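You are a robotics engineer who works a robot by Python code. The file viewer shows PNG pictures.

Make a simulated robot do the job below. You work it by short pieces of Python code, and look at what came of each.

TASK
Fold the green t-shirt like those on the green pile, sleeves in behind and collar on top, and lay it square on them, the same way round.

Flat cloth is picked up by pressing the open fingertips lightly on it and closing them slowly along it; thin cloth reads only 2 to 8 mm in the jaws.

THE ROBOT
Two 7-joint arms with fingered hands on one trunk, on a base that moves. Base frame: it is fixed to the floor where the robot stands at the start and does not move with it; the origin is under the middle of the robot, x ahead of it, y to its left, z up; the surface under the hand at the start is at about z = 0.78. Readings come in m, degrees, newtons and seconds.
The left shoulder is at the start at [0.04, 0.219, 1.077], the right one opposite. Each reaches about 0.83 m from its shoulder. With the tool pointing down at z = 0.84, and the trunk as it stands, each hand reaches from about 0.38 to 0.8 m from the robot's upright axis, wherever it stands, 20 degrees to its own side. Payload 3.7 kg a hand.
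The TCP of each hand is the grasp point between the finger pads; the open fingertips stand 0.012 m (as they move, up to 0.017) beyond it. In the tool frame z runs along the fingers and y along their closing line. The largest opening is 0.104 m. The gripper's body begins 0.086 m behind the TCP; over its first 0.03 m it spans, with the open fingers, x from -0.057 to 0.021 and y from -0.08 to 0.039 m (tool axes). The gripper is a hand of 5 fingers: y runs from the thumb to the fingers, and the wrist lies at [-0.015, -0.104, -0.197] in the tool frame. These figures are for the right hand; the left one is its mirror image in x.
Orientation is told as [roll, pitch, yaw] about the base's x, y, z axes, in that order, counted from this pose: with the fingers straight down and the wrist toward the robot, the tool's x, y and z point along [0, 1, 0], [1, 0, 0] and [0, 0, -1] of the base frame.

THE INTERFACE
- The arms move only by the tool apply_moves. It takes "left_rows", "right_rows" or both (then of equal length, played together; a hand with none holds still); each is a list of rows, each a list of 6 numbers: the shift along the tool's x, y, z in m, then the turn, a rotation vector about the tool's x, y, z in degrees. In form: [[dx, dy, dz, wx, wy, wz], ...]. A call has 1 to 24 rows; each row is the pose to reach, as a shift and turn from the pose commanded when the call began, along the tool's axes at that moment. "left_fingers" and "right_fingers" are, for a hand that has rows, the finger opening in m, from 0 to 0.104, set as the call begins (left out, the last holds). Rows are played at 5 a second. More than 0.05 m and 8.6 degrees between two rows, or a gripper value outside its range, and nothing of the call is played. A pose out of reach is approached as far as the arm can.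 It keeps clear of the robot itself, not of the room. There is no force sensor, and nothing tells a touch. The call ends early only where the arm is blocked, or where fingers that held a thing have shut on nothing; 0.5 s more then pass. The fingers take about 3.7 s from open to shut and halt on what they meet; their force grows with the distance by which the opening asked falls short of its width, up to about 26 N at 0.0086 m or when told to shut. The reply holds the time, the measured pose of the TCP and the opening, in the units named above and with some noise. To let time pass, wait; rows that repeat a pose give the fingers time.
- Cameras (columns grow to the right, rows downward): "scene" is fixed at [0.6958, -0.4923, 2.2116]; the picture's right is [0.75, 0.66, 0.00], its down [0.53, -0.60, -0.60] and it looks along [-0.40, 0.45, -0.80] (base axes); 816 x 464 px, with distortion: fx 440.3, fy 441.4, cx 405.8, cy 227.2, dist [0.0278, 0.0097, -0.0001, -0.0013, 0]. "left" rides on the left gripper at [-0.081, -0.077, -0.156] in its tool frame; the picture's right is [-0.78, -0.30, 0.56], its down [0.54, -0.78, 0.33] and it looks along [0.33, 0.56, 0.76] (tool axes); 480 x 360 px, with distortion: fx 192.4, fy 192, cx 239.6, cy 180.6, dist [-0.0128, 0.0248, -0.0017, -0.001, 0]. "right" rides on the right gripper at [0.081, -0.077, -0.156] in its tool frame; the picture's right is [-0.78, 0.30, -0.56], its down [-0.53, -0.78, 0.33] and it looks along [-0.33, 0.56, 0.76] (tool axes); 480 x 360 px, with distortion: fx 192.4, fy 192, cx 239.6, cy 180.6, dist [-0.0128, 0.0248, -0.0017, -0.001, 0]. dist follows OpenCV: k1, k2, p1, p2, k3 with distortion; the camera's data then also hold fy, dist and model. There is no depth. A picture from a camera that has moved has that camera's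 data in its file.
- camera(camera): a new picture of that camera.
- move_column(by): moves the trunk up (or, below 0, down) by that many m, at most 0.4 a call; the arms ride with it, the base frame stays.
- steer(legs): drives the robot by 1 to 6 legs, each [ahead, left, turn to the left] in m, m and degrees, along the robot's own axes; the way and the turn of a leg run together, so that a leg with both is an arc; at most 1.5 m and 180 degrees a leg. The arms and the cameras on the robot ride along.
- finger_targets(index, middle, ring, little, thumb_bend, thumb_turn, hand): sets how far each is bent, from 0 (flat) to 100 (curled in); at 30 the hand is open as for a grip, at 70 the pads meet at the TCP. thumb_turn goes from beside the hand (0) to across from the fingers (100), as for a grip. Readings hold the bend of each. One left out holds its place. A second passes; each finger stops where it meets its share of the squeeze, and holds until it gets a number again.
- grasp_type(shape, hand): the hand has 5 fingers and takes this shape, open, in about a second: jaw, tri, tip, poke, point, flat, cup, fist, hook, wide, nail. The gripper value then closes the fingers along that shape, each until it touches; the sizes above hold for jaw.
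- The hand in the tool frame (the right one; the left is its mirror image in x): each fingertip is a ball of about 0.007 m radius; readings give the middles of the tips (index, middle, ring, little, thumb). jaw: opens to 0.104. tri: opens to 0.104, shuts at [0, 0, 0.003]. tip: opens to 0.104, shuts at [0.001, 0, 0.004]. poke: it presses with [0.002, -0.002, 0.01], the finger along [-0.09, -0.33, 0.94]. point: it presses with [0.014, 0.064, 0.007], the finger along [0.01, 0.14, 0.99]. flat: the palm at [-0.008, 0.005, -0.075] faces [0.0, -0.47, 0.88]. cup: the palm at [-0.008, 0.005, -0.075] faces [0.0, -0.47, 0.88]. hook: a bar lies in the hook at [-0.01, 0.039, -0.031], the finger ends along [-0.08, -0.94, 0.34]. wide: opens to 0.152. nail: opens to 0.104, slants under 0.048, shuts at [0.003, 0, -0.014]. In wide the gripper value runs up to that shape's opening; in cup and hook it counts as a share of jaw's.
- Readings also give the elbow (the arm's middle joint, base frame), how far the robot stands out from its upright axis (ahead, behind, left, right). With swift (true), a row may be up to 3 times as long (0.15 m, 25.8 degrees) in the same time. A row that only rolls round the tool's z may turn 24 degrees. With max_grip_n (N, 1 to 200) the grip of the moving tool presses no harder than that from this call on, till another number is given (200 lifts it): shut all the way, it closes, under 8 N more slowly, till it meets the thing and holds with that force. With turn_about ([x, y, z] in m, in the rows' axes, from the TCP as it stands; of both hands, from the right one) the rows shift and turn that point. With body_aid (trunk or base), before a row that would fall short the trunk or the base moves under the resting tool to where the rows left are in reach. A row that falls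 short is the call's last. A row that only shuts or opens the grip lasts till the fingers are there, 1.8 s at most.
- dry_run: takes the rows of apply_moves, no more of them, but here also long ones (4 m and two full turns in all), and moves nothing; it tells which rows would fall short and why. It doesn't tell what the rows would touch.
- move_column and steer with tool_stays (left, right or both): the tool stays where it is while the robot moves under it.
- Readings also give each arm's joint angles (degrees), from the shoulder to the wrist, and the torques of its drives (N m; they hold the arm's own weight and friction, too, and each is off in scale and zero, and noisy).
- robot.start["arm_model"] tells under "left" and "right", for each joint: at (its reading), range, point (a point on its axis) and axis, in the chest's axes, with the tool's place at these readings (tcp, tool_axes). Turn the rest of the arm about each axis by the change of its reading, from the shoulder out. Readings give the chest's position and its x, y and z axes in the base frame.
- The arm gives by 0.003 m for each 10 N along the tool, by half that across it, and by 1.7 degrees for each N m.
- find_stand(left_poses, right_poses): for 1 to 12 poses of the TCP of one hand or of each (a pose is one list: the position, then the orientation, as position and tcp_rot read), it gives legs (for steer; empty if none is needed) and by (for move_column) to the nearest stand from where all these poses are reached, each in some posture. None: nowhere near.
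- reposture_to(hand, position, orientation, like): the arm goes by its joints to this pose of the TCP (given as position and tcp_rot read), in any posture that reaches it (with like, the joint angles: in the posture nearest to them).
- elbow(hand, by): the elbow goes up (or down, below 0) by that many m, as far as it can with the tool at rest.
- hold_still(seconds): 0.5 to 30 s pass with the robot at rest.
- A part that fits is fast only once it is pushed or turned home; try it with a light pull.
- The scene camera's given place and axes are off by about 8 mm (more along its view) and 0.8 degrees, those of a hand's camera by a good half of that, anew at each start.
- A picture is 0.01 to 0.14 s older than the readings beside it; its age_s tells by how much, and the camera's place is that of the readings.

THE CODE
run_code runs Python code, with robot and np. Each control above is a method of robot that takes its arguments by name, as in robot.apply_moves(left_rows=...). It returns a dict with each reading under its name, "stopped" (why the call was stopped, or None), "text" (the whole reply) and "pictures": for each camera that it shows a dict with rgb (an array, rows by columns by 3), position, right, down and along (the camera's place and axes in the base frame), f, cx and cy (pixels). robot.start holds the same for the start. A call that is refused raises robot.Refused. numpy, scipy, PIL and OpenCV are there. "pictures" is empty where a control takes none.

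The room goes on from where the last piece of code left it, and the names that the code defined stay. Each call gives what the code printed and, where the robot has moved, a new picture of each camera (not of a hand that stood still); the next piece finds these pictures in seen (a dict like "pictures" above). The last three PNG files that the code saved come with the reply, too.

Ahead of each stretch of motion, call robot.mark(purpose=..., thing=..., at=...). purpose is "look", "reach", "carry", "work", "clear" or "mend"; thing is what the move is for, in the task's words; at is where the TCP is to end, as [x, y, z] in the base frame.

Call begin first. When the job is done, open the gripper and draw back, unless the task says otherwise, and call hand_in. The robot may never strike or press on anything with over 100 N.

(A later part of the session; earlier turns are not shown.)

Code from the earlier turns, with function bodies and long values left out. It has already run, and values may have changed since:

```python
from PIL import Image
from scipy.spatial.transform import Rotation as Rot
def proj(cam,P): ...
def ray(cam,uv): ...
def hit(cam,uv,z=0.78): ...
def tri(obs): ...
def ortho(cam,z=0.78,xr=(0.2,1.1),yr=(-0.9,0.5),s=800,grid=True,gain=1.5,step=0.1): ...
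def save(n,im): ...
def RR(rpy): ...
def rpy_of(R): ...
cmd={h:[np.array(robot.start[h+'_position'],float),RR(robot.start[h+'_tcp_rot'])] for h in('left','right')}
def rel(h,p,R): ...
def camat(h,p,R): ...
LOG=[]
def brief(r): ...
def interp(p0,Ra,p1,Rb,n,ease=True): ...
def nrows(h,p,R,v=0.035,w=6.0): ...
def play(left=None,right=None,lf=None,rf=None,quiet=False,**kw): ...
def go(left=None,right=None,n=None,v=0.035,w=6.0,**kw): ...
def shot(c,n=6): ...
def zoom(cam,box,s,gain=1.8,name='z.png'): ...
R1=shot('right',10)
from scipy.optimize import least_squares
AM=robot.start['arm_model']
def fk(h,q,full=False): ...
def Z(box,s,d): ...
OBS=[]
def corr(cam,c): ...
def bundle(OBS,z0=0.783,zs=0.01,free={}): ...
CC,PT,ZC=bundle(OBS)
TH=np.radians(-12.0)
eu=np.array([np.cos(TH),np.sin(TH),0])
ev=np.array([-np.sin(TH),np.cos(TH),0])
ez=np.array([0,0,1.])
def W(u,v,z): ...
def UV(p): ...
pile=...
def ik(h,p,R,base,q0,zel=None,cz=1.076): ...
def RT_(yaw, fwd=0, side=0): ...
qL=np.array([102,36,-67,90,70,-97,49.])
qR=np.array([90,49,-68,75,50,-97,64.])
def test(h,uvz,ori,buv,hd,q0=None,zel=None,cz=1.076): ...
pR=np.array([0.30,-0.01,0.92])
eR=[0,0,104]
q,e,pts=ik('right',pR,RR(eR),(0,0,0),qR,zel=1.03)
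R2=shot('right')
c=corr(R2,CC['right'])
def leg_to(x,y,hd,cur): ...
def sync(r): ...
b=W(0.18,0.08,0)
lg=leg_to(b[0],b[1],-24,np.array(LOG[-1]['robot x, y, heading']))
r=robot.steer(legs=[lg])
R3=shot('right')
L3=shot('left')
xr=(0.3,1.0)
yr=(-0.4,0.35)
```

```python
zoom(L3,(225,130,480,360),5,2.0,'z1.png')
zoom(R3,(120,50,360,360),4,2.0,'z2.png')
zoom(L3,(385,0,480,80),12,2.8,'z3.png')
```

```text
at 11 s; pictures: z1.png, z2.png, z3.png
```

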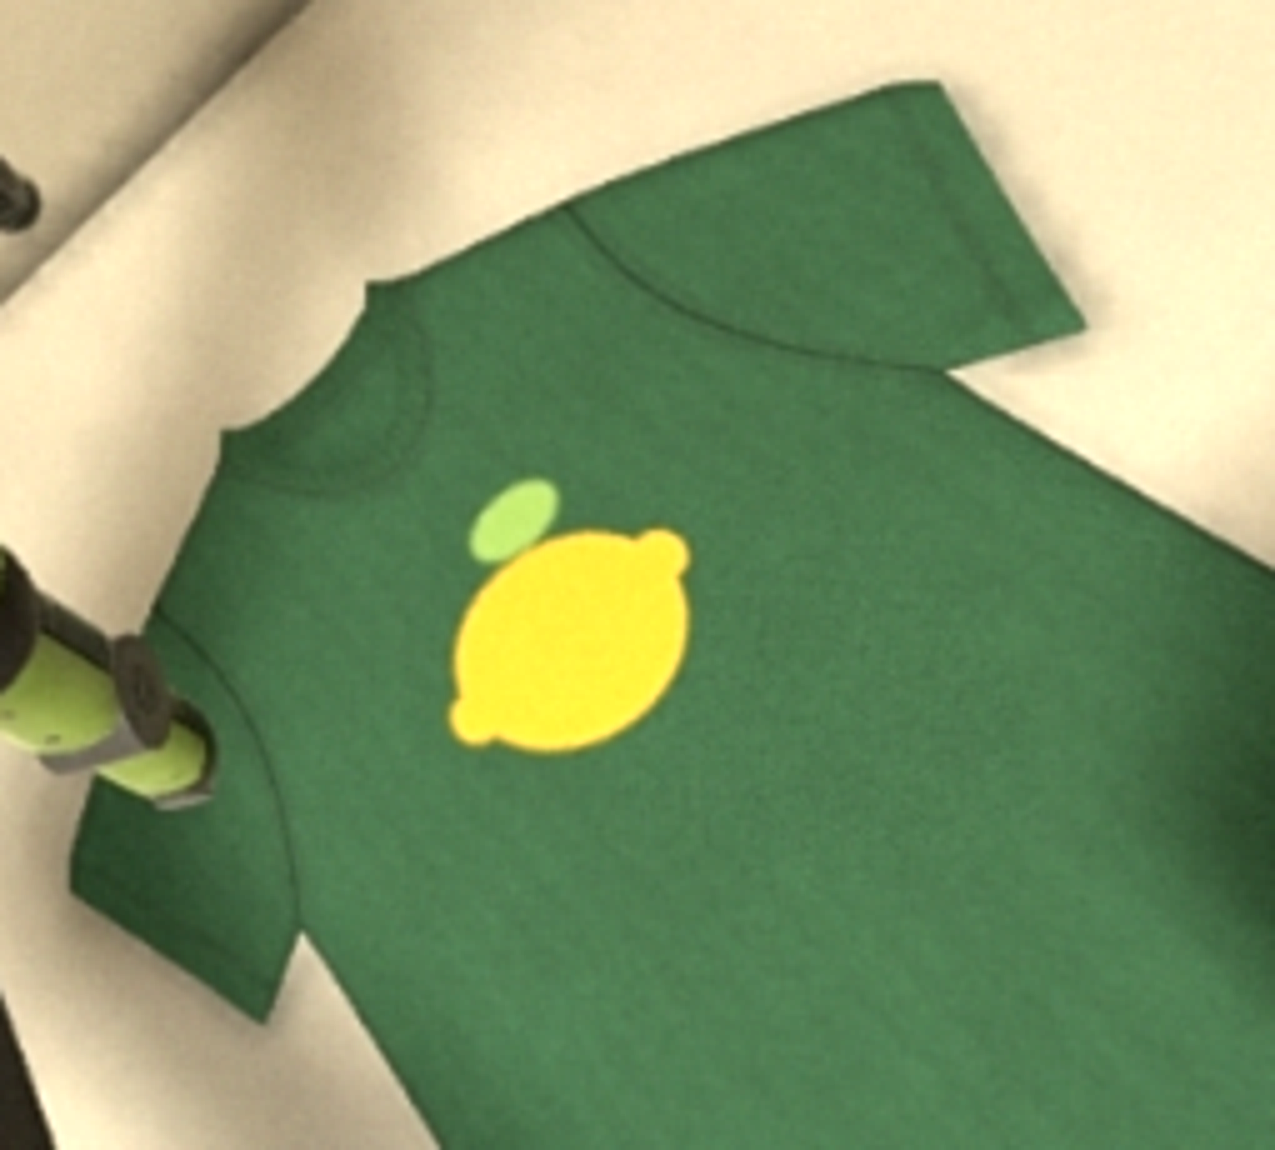

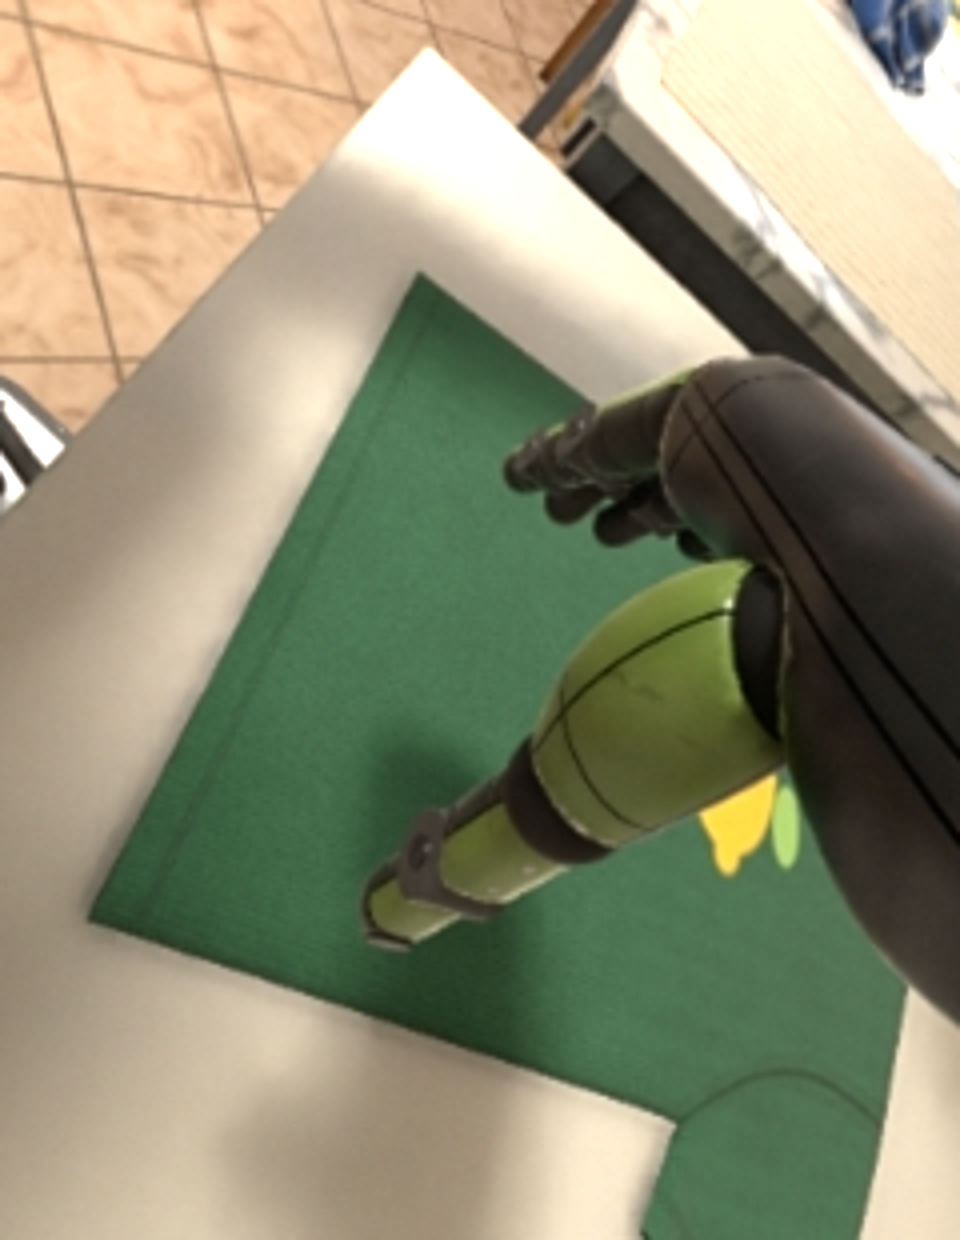

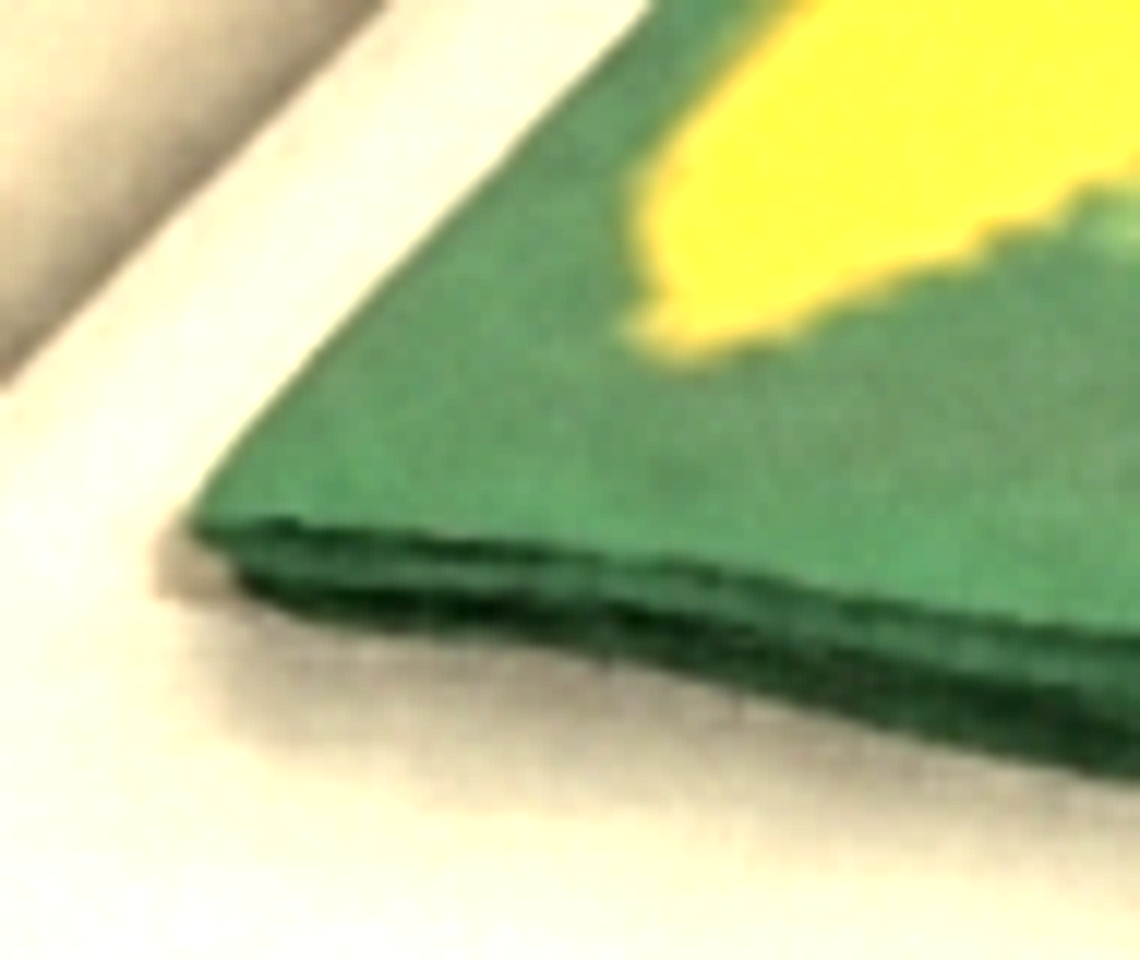

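```python
OBS.append(('left',L3,Z((225,130),5,dict(cL=(221,429),cR=(367,283),sLt=(69,889),sLb=(266,1026),aL=(303,929),aR=(943,371),sRt=(940,81),sRb=(1087,326),leaf=(514,520),nL=(473,719),nR=(664,553),shL=(155,607),shR=(563,203)))))
OBS.append(('right',R3,Z((120,50),4,dict(hL=(419,270),hR=(88,919),aR=(676,1123),shR=(882,1125),nR=(727,860),tFL=(429,46)))))
OBS[2][2]['pFL']=Z((150,80),8,dict(a=(176,130)))['a']; OBS[4][2]['pFL']=Z((385,0),12,dict(a=(188,528)))['a']
CC,PT,ZC=bundle(OBS,free={'pFL':0.81})
print(UV(PT['pFL']).round(3))
hem=(PT['hL']+PT['hR'])/2; col=(PT['cL']+PT['cR'])/2
es=(col-hem);es[2]=0;es/=np.linalg.norm(es);et=np.cross(ez,es)
ax=np.degrees(np.arctan2(es[1],es[0])); print(ax,hem)
def SP(s,t,z): p=hem+s*es+t*et; p[2]=z; return p
pL=SP(0.395,-0.088,0.80);pR=SP(0.035,-0.088,0.80); print(UV(pL),UV(pR))
for f in(0,8,14):
    print(f,robot.dry_run(left_rows=[rel('left',pL,RT_(-90+ax+12,f))],right_rows=[rel('right',pR,RT_(90+ax+12))])['text'])
```

```text
left rms 0.33 [ 0.0004 -0.0006 -0.0003]
right rms 0.37 [-0.0016 -0.0009 -0.0009]
right rms 0.12 [ 0.0008  0.0002 -0.0003]
scene rms 0.27 [ 0.  0. -0.]
left rms 0.37 [-0.0002  0.0007  0.0006]
right rms 0.13 [-0.      0.0003  0.001 ]
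z 0.7838 +- 0.0042 {'left': [0.4333, 0.608, 0.3091, -0.0007, -0.0009, -0.0018], 'right': [0.4721, 0.1806, 0.0491, -0.0029, 0.0052, -0.0007], 'scene': [-0.0163, 0.9047, 0.0424, 0.0136, 0.0007, 0.0006]}
[ 0.963 -0.306  0.814]
-8.072377649258504 [0.44085257 0.00211135 0.78356629]
[0.83087987 0.03298632 0.8       ] [0.47172538 0.00832766 0.8       ]
0 every row is in reach
left fingertips at the last pose, as now bent (base frame): [[0.805, -0.197, 0.798], [0.822, -0.201, 0.797], [0.838, -0.204, 0.801], [0.854, -0.203, 0.82], [0.827, -0.082, 0.799]]
right fingertips at the last pose, as now bent (base frame): [[0.465, -0.032, 0.797], [0.482, -0.033, 0.796], [0.499, -0.035, 0.8], [0.514, -0.039, 0.819], [0.455, -0.148, 0.798]]
8 every row is in reach
left fingertips at the last pose, as now bent (base frame): [[0.805, -0.197, 0.798], [0.822, -0.201, 0.799], [0.838, -0.204, 0.806], [0.851, -0.202, 0.827], [0.828, -0.082, 0.799]]
right fingertips at the last pose, as now bent (base frame): [[0.465, -0.032, 0.797], [0.482, -0.033, 0.796], [0.499, -0.035, 0.8], [0.514, -0.039, 0.819], [0.455, -0.148, 0.798]]
14 every row is in reach
left fingertips at the last pose, as now bent (base frame): [[0.806, -0.197, 0.798], [0.822, -0.201, 0.801], [0.837, -0.204, 0.809], [0.848, -0.202, 0.831], [0.828, -0.082, 0.798]]
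right fingertips at the last pose, as now bent (base frame): [[0.465, -0.032, 0.797], [0.482, -0.033, 0.796], [0.499, -0.035, 0.8], [0.514, -0.039, 0.819], [0.455, -0.148, 0.798]]
at 11 s; pictures: scene
```

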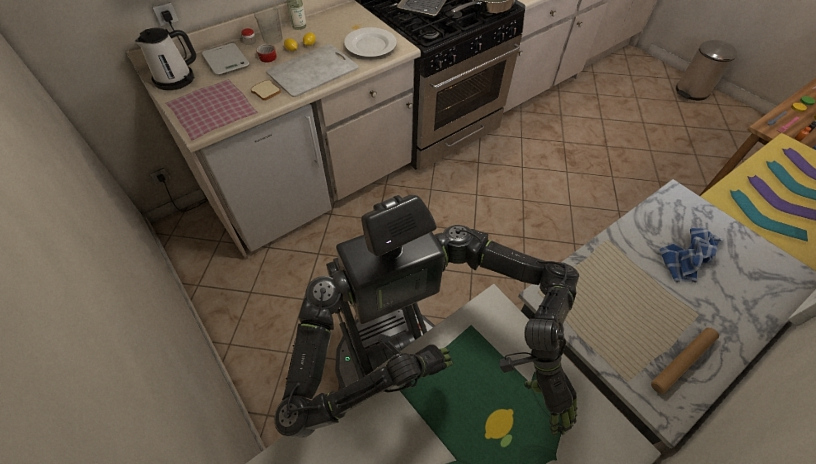

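```python
yawL=-90+ax+12; yawR=90+ax+12
gL=SP(0.392,-0.088,0.812); gR=SP(0.026,-0.088,0.812)
robot.mark(purpose='reach',thing='the green t-shirt, fold line at shoulder and hem',at=gL.round(3).tolist())
n=13
pl=interp(*cmd['left'],gL,RT_(yawL),n); pr=interp(*cmd['right'],gR,RT_(yawR),n)
r=play(left=pl,right=pr,lf=0.052,rf=0.052)
def fing(r):
    for h in('left','right'):
        R=RR(r[h+'_tcp_rot']);p=np.array(r[h+'_position']);T=np.array(r[h+'_fingertips'])
        print(' ',h,'z',p[2],'cmd',cmd[h][0][2].round(4),'w',r[h+'_gripper_width'],'tipz',(p+T@R.T)[:,2].round(4),'tool z',T[:,2],'y',T[:,1],'\n     tq',r[h+'_joint torques'],'bend',r[h+'_bend'])
fing(r)
```

```text
t=14.8 stopped=None
 left: p=[0.8157, -0.1406, 0.8135] rot=[0.1, -0.2, -98.0] w=0.0513 elbow=[0.62, 0.1539, 1.0069] q=[75.5, 14.0, -62.6, 38.0, 93.6, -71.3, -58.2]
 right: p=[0.4538, -0.0881, 0.8125] rot=[0.0, -0.2, 81.9] w=0.0517 elbow=[0.287, -0.432, 0.9639] q=[63.9, 36.6, -75.2, 124.3, 86.7, -66.1, -24.8]
 base=[0.191, 0.0433, -24.3] chest=[0.1943, 0.0412, 1.0761] out=[0.71, 0.39, 0.35, 0.46]
  left z 0.8135 cmd 0.812 w 0.0513 tipz [0.8097 0.8095 0.8139 0.8259 0.8099] tool z [ 0.0039  0.0041 -0.0002 -0.0122  0.0035] y [ 0.033   0.0325  0.0341  0.0361 -0.0339] 
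     tq [17.76, -0.49, 2.84, 3.41, 0.71, 0.49, -0.04] bend [50.0, 50.0, 50.0, 50.0, 50.0, 100.0]
  right z 0.8125 cmd 0.812 w 0.0517 tipz [0.8091 0.8092 0.8123 0.8241 0.8098] tool z [ 0.0035  0.0034  0.0003 -0.0115  0.0026] y [ 0.0321  0.0335  0.0343  0.0361 -0.0339] 
     tq [11.22, 1.82, 5.95, 2.8, 0.36, 0.98, -0.14] bend [51.0, 50.0, 50.0, 50.0, 51.0, 100.0]
at 15 s; pictures: scene, right, left
```

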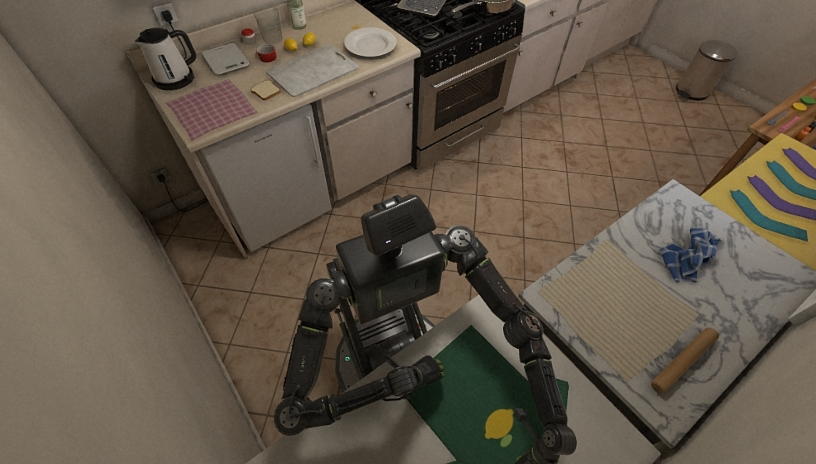

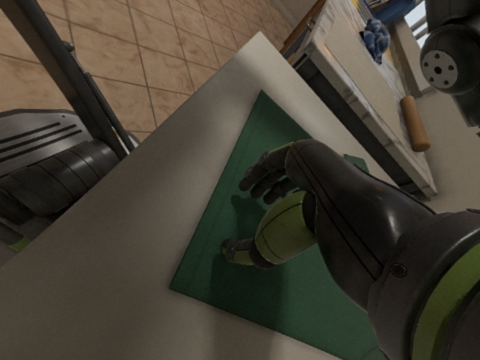

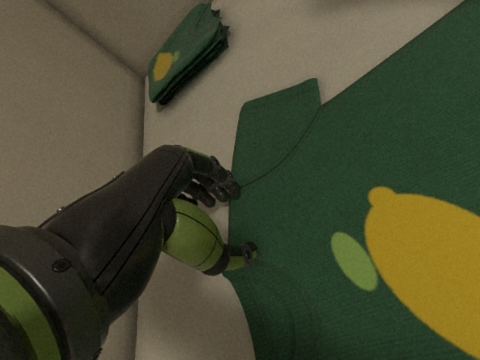

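```python
R4=shot('right');L4=shot('left')
zoom(L4,(200,60,480,360),4,2.2,'z1.png')
zoom(R4,(150,20,390,360),4,2.2,'z2.png')
zoom(L4,(135,0,245,115),10,3,'z3.png')
```

```text
at 15 s; pictures: z1.png, z2.png, z3.png
```

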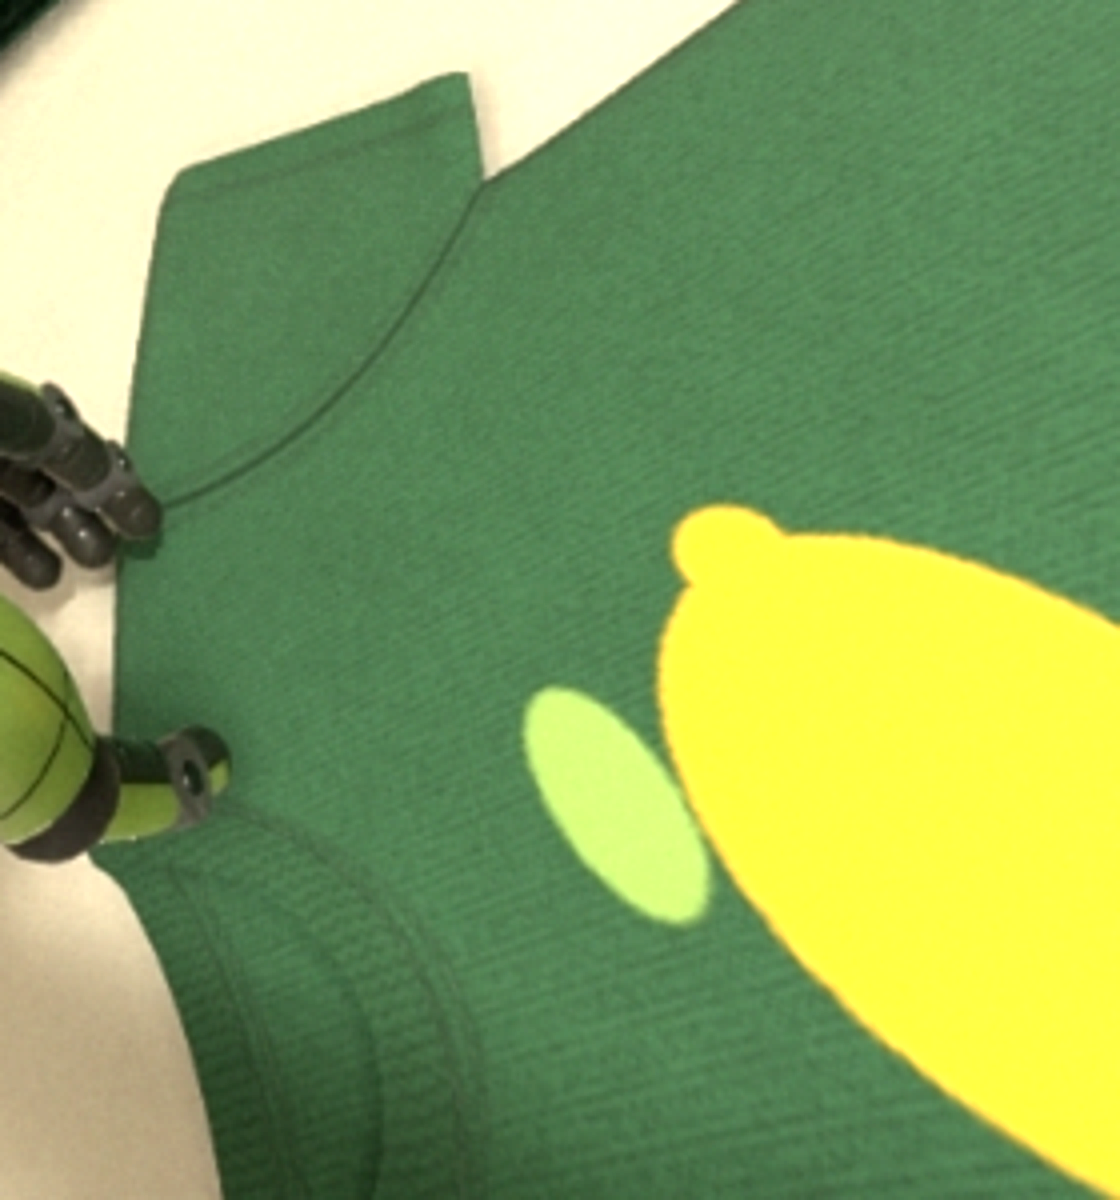

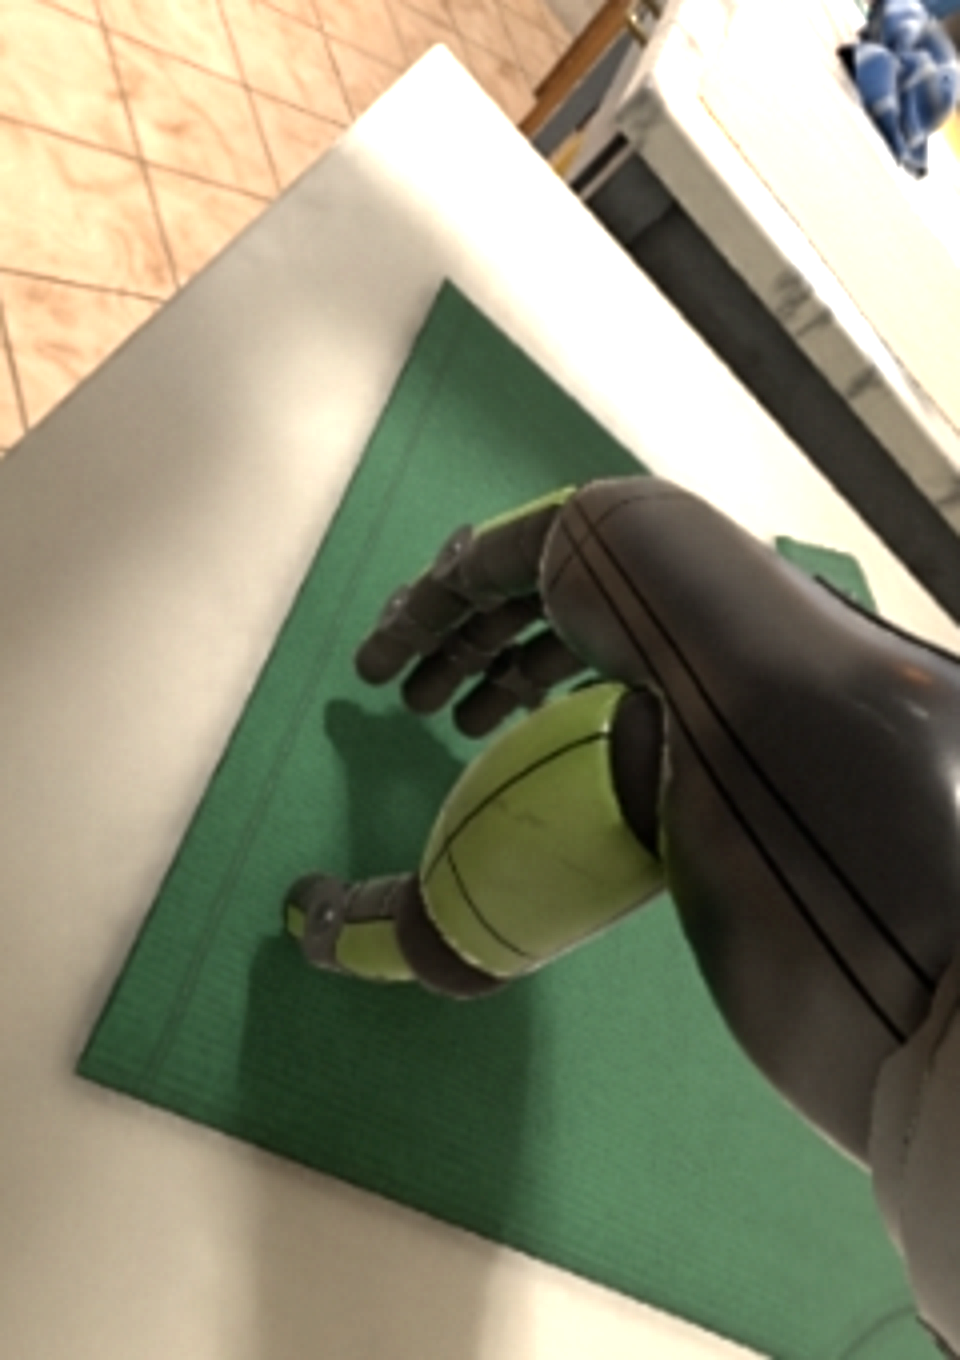

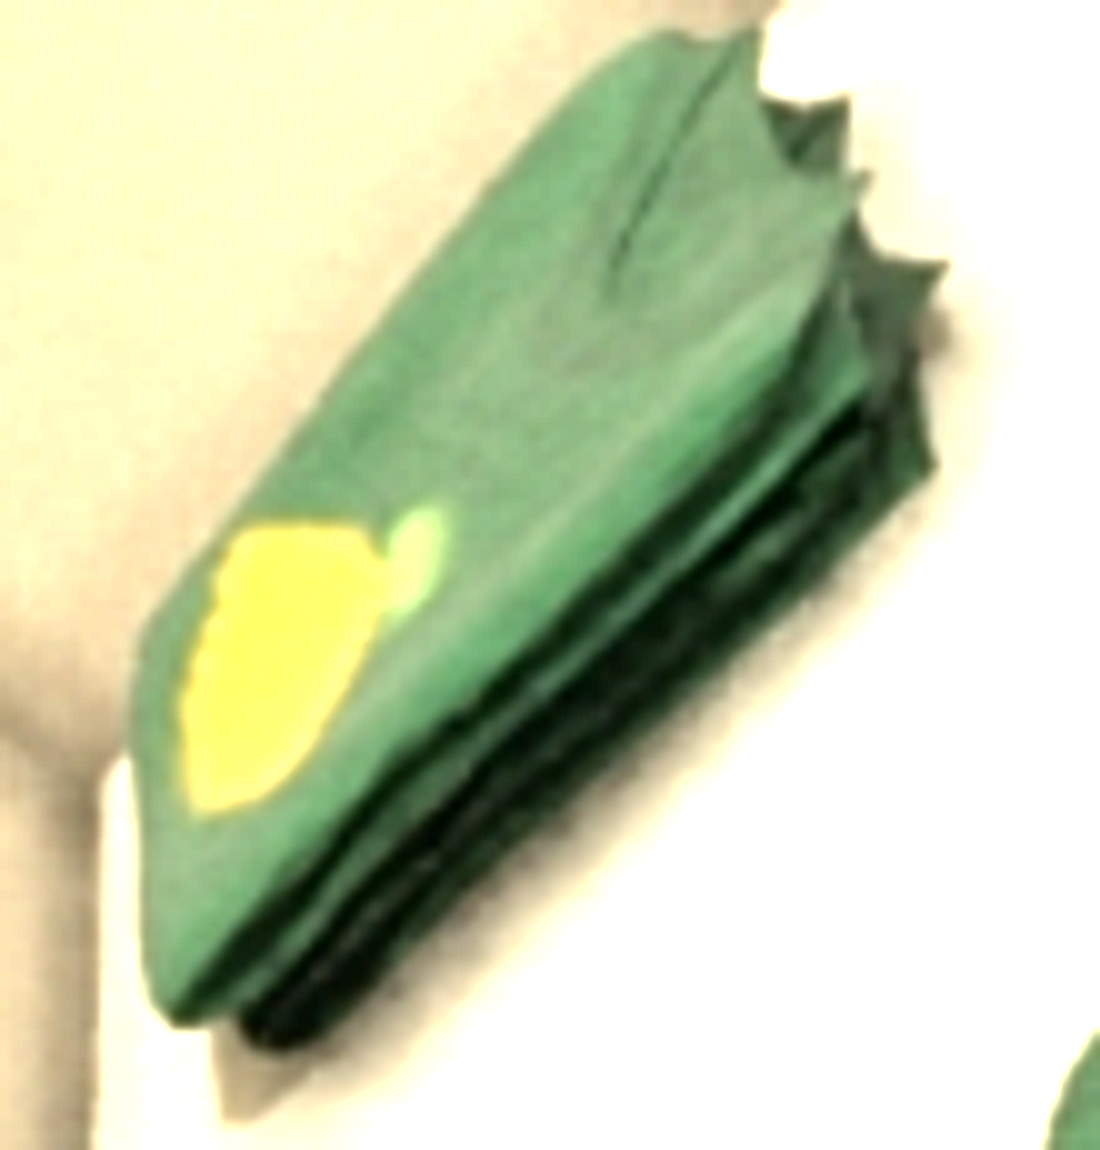

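```python
OBS.append(('left',L4,Z((200,60),4,dict(aR=(484,183),sRb=(467,71),leaf=(615,803),nR=(725,550)))))
OBS.append(('right',R4,Z((150,20),4,dict(hL=(446,278),hR=(76,1073),tFL=(440,42),sLb=(775,536)))))
a=Z((135,0),10,dict(pFL=(170,1022),pcL=(872,176),pcR=(760,28),pleaf=(413,560),pbL=(948,265),pbR=(851,98),pbN=(938,466),pn1=(203,815)))
b=Z((150,80),8,dict(pcL=(478,886),pcR=(775,855),pleaf=(493,458),pbL=(456,924),pbR=(753,902),pbN=(275,866),pn1=(325,290)))
OBS[6][2].update(a); OBS[2][2].update(b)
CC,PT,ZC=bundle(OBS,free={k:0.81 for k in a})
for k in a: print(k,UV(PT[k]).round(3))
hem=(PT['hL']+PT['hR'])/2; col=(PT['cL']+PT['cR'])/2
es=(col-hem);es[2]=0;es/=np.linalg.norm(es);et=np.cross(ez,es)
ax=np.degrees(np.arctan2(es[1],es[0])); print(ax,hem)
for h in cmd: print(h,(cmd[h][0]-hem)@es,(cmd[h][0]-hem)@et)
for h,cam,box,uv in(('left',L4,(200,60),[(133,512),(203,757)]),('right',R4,(150,20),[(380,660),(312,902)])):
    r=LOG[-1];R=RR(r[h+'_tcp_rot']);T=np.array(r[h+'_position'])+np.array(r[h+'_fingertips'])[[0,4]]@R.T
    print(h,((proj(corr(cam,CC[h]),T)-box+.5)*4).round(0),((proj(cam,T)-box+.5)*4).round(0),uv)
```

```text
left rms 0.42 [ 0.0004 -0.0012  0.0002]
right rms 0.38 [-0.0016 -0.001  -0.0011]
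right rms 1.12 [ 0.0005  0.0005 -0.0007]
scene rms 0.27 [ 0.  0. -0.]
left rms 0.34 [-0.0002  0.0006  0.0011]
right rms 0.18 [0.0001 0.0002 0.0002]
left rms 0.65 [ 0.0004 -0.0002 -0.0011]
right rms 0.11 [-0.0002  0.0005  0.0021]
z 0.7844 +- 0.0034 {'left': [0.332, 0.5944, 0.2124, -0.0005, -0.001, -0.0014], 'right': [0.3965, 0.1648, -0.0445, -0.0024, 0.0038, -0.0016], 'scene': [-0.0245, 0.6614, 0.03, 0.0197, 0.0008, 0.001]}
pFL [ 0.963 -0.306  0.814]
pcL [ 0.75  -0.354  0.811]
pcR [ 0.756 -0.451  0.812]
pleaf [ 0.873 -0.381  0.815]
pbL [ 0.747 -0.358  0.79 ]
pbR [ 0.747 -0.457  0.789]
pbN [ 0.767 -0.314  0.783]
pn1 [ 0.929 -0.339  0.821]
-7.98498729419286 [0.44068719 0.00180605 0.78410498]
left 0.3919866893151312 -0.08827248540677611
right 0.0259871150436546 -0.08771424433170356
left [[145. 518.]
 [209. 767.]] [[151. 510.]
 [214. 760.]] [(133, 512), (203, 757)]
right [[374. 664.]
 [315. 908.]] [[367. 672.]
 [306. 921.]] [(380, 660), (312, 902)]
at 15 s; pictures: none, as the robot has not moved
```

```python
def setz(zl=None,zr=None,n=2,**kw):
    a={}
    for h,z in(('left',zl),('right',zr)):
        if z is not None:
            p=cmd[h][0].copy();p[2]=z; a[h]=interp(*cmd[h],p,cmd[h][1],n,ease=False)
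    return play(**a,quiet=True,**kw)
r=setz(0.7935,0.7935,3); fing(r)
```

```text
left z 0.7948 cmd 0.7935 w 0.0513 tipz [0.791  0.7908 0.7951 0.8071 0.7912] tool z [ 0.0039  0.0041 -0.0002 -0.0122  0.0035] y [ 0.033   0.0325  0.0341  0.0361 -0.0339] 
     tq [18.43, -1.03, 2.99, 3.4, 0.78, 0.46, -0.07] bend [50.0, 50.0, 50.0, 50.0, 50.0, 100.0]
  right z 0.7939 cmd 0.7935 w 0.0517 tipz [0.7905 0.7906 0.7937 0.8055 0.7912] tool z [ 0.0035  0.0034  0.0003 -0.0115  0.0026] y [ 0.0321  0.0335  0.0343  0.0361 -0.0339] 
     tq [11.13, 1.67, 5.52, 2.8, 0.34, 0.85, -0.15] bend [51.0, 50.0, 50.0, 50.0, 51.0, 100.0]
at 16 s; pictures: scene, right, left
```

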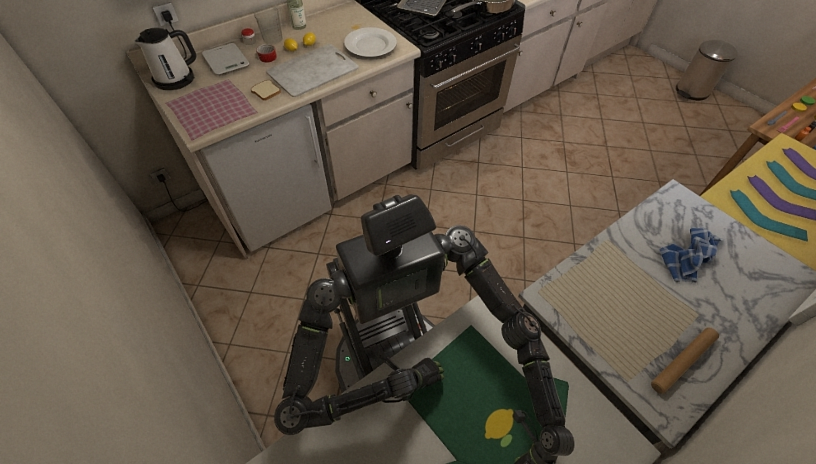

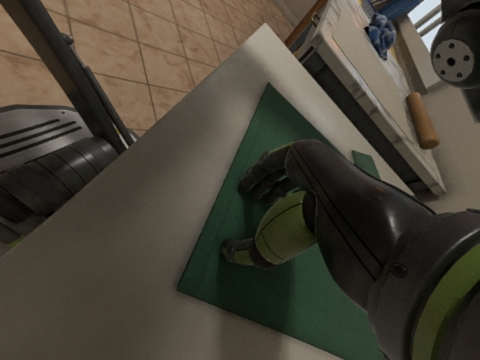

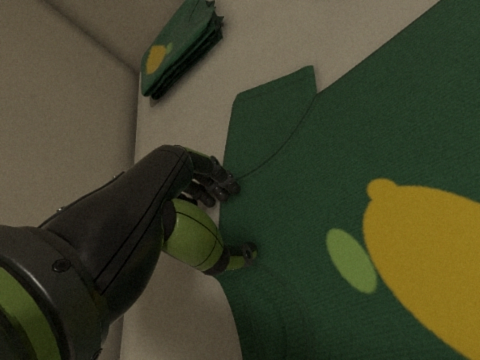

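```python
def jac(h,r):
    q=np.array(r[h+'_joint angles']);P0,_=fk(h,q);J=[]
    for i in range(7):
        d=q.copy();d[i]+=0.1;J.append((fk(h,d)[0]-P0)/np.radians(0.1))
    return np.array(J).T
def fz(h,r,ref):
    J=jac(h,r);dt=np.array(r[h+'_joint torques'])-np.array(ref[h+'_joint torques'])
    w=1/np.array([.5,.5,.3,.2,.08,.08,.05])**2
    return -(J[2]*w)@dt/((J[2]*w)@J[2])
ref=LOG[-1]; done={'left':False,'right':False}
for i in range(4):
    r=setz(*[None if done[h] else cmd[h][0][2]-0.002 for h in('left','right')],n=1)
    for h in done:
        F=fz(h,r,ref); print(h,cmd[h][0][2].round(4),r[h+'_position'][2],'F',F.round(1),r[h+'_joint torques'],np.array(r[h+'_fingertips'])[:,2])
        if F>2.5: done[h]=True
    if all(done.values()): break
```

```text
left 0.7915 0.7938 F 3.3 [16.52, -1.03, 1.88, 2.93, 0.41, 0.53, -0.12] [ 0.0039  0.0041 -0.0002 -0.0122  0.0035]
right 0.7915 0.7937 F 2.1 [9.37, 2.42, 4.77, 2.4, 0.27, 0.82, -0.21] [ 0.0051  0.0035  0.0003 -0.0115  0.0026]
  ! right off by [-0.0002  0.0006  0.0041]
left 0.7915 0.7942 F 3.7 [16.41, -1.2, 1.66, 2.82, 0.43, 0.4, -0.1] [ 0.0039  0.0041 -0.0002 -0.0122  0.0048]
right 0.7895 0.7936 F 6.2 [8.95, 1.66, 3.05, 2.05, -0.05, 0.48, -0.16] [ 0.0043  0.0035  0.0003 -0.0115  0.0026]
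at 18 s; pictures: scene
```

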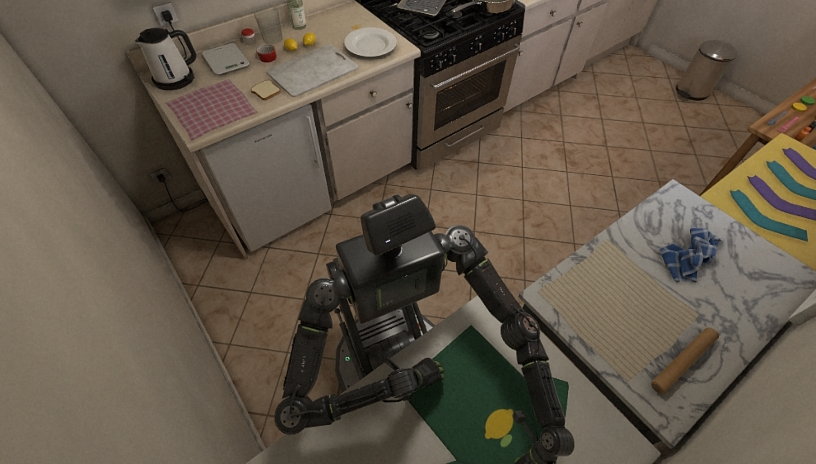

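```python
robot.mark(purpose='work',thing='the green t-shirt: pinch the fold line',at=cmd['left'][0].round(3).tolist())
r=setz(0.7905,0.7900,10,lf=0.0,rf=0.0); fing(r); print(r['stopped'],r['t'])
R5=shot('right',4);L5=shot('left',4)
def both(L,R,boxL=(150,120,330,300),boxR=(150,120,330,300),s=4,gain=2.6,name='z1.png'):
    o=[]
    for c,b in((L,boxL),(R,boxR)):
        im=Image.fromarray(c['rgb']).crop(b); o.append(np.array(im.resize((im.width*s,im.height*s),Image.BICUBIC)))
    save(name,np.clip(np.hstack(o)*float(gain),0,255).astype(np.uint8))
both(L5,R5)
```

```text
! right off by [ 0.0011 -0.0004  0.0045]
  left z 0.7935 cmd 0.7905 w 0.0 tipz [0.7899 0.7895 0.792  0.8057 0.79  ] tool z [ 0.0036  0.004   0.0015 -0.0121  0.0034] y [-0.0001 -0.001  -0.0001  0.0008 -0.0162] 
     tq [16.01, -0.71, 1.82, 2.99, 0.32, 0.59, -0.09] bend [71.0, 72.0, 72.0, 72.0, 63.0, 100.0]
  right z 0.7945 cmd 0.79 w 0.0 tipz [0.7899 0.7896 0.7941 0.8061 0.7905] tool z [ 0.0046  0.005   0.0006 -0.0112  0.0039] y [ 0.0015  0.0027 -0.0001  0.0025 -0.0115] 
     tq [7.46, 2.07, 1.78, 2.57, 0.43, 0.06, -0.09] bend [70.0, 70.0, 72.0, 72.0, 69.0, 100.0]
None 22.6
at 23 s; pictures: scene, right, left, z1.png
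```

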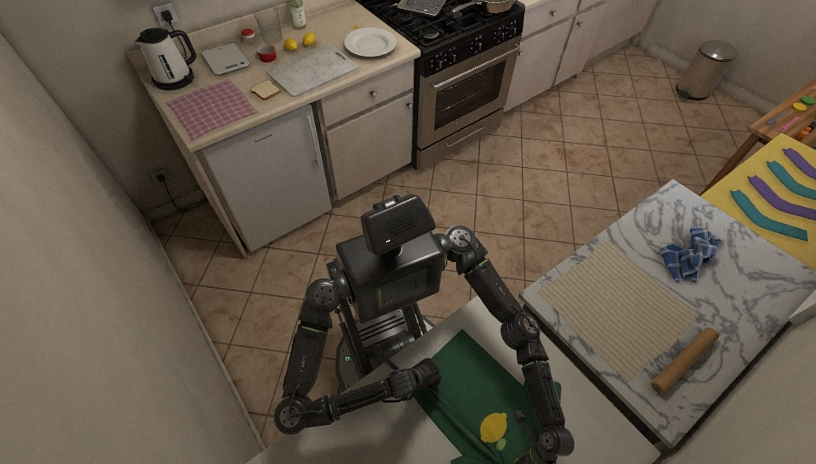

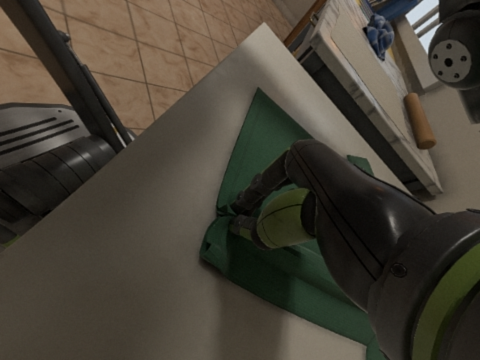

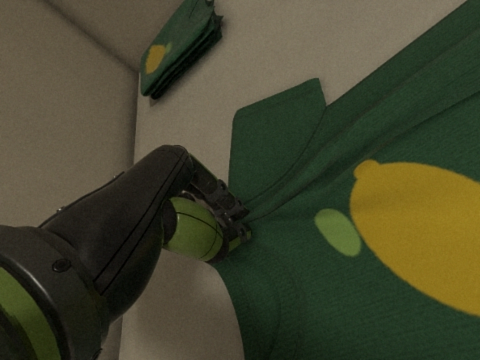

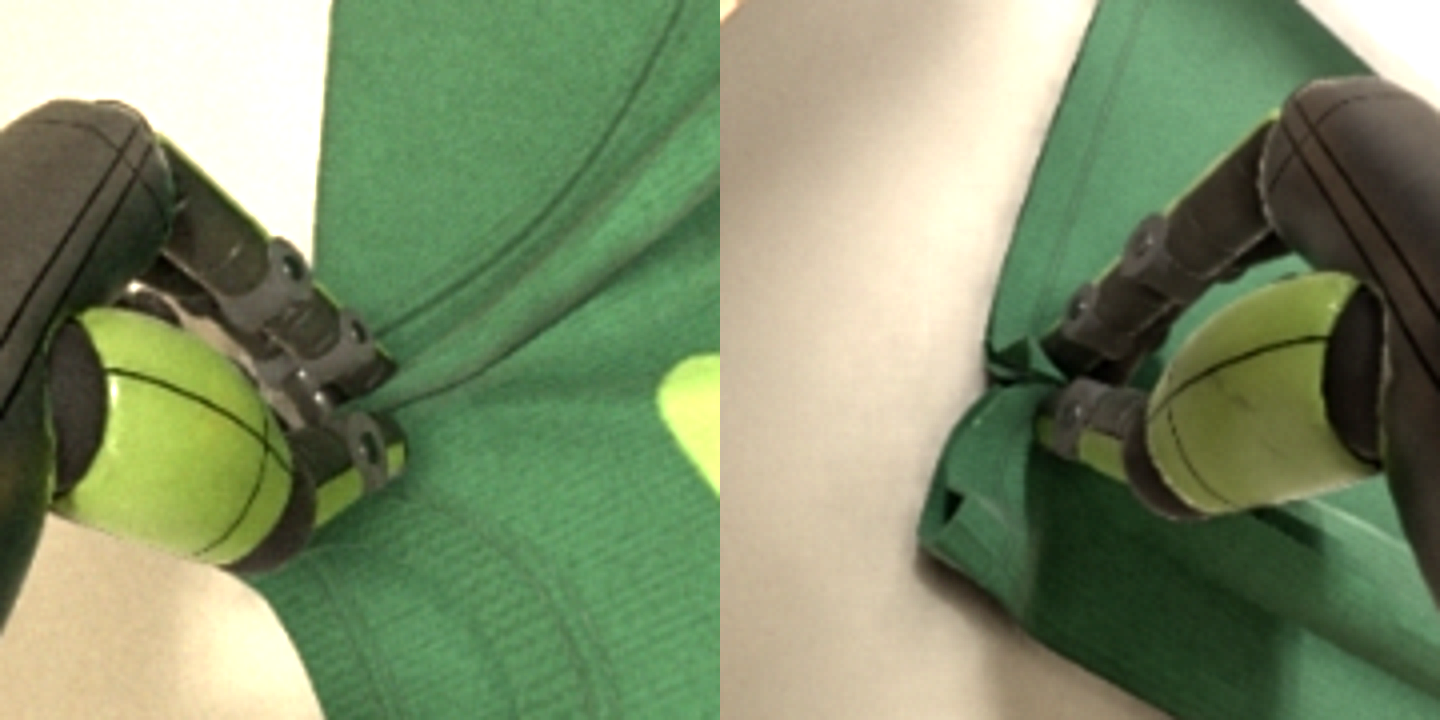

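```python
gL=cmd['left'][0].copy(); gR=cmd['right'][0].copy()
robot.mark(purpose='work',thing='the green t-shirt: lift by the fold line to turn it over',at=W(0.825,-0.08,1.16).round(3).tolist())
r=setz(0.87,0.87,5); fing(r); print(r['stopped'],r['t'])
R6=shot('right',4);L6=shot('left',4); both(L6,R6,(120,80,400,360),(120,80,400,360),3)
```

```text
left z 0.871 cmd 0.87 w 0.0 tipz [0.8674 0.867  0.8695 0.8831 0.8669] tool z [ 0.0036  0.004   0.0015 -0.0121  0.004 ] y [-0.0001 -0.001  -0.0001  0.0008 -0.0147] 
     tq [18.55, -1.02, 3.28, 2.96, 0.64, 0.66, -0.11] bend [71.0, 72.0, 72.0, 72.0, 63.0, 100.0]
  right z 0.8704 cmd 0.87 w 0.0 tipz [0.8658 0.8657 0.8689 0.8816 0.8665] tool z [ 0.0046  0.0047  0.0015 -0.0112  0.0039] y [ 0.0015  0.0043  0.      0.0025 -0.0115] 
     tq [11.2, 0.87, 5.92, 1.52, 0.45, 0.86, -0.15] bend [70.0, 70.0, 72.0, 72.0, 69.0, 100.0]
None 24.0
at 24 s; pictures: scene, right, left, z1.png
```

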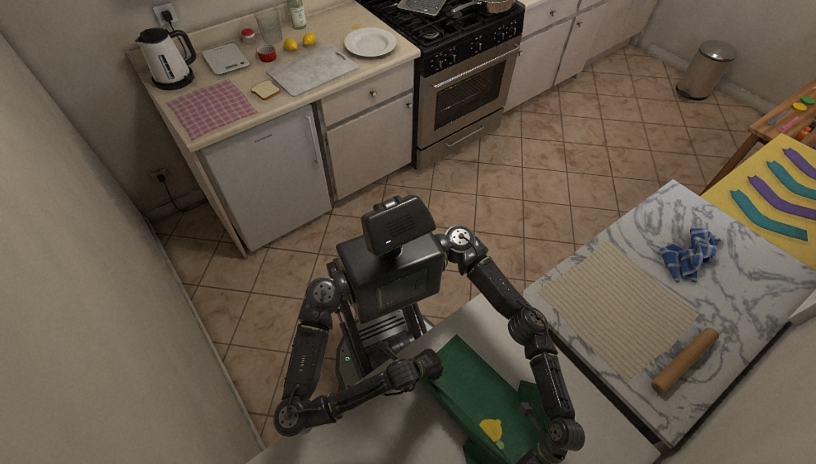

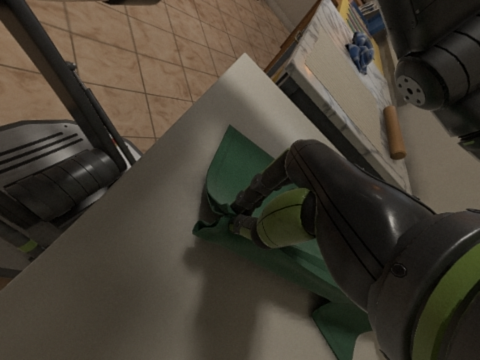

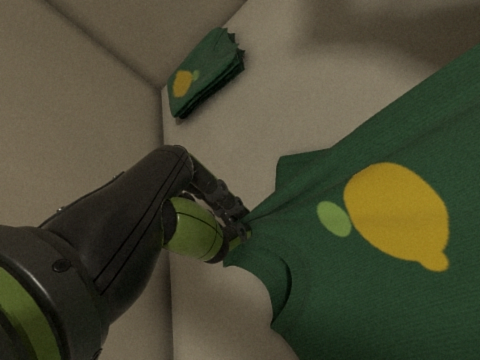

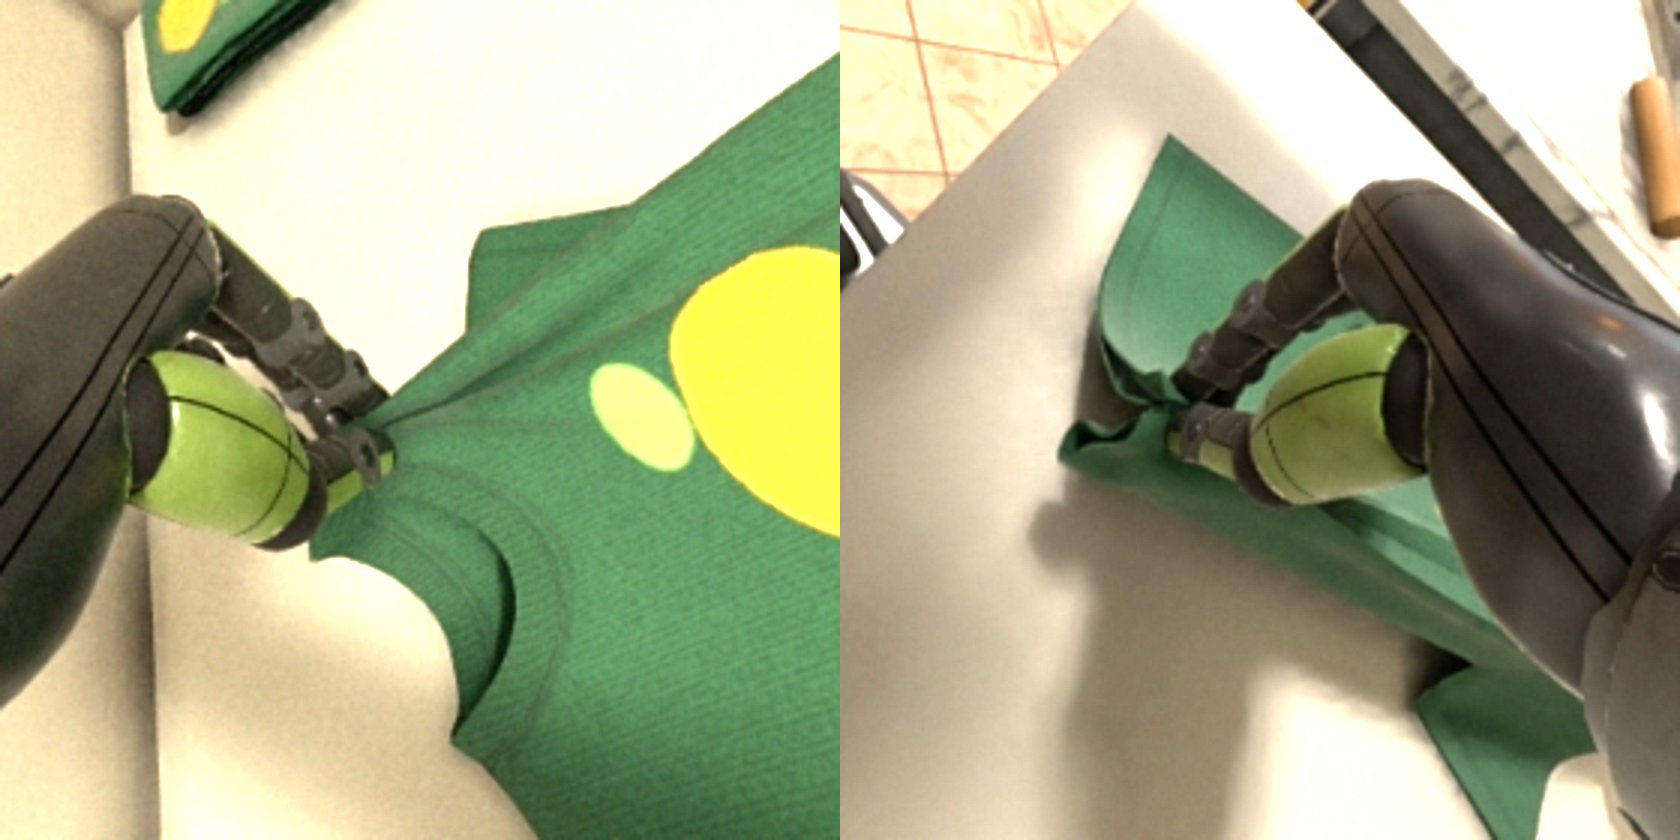

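```python
R6=shot('right',16); SC6=shot('scene',8)
zoom(R6,(180,160,270,260),11,3.5,'z1.png')
zoom(SC6,(390,310,590,464),7,2.2,'z2.png')
zoom(R5,(185,180,265,280),11,3.5,'z3.png')
```

```text
at 24 s; pictures: z1.png, z2.png, z3.png
```

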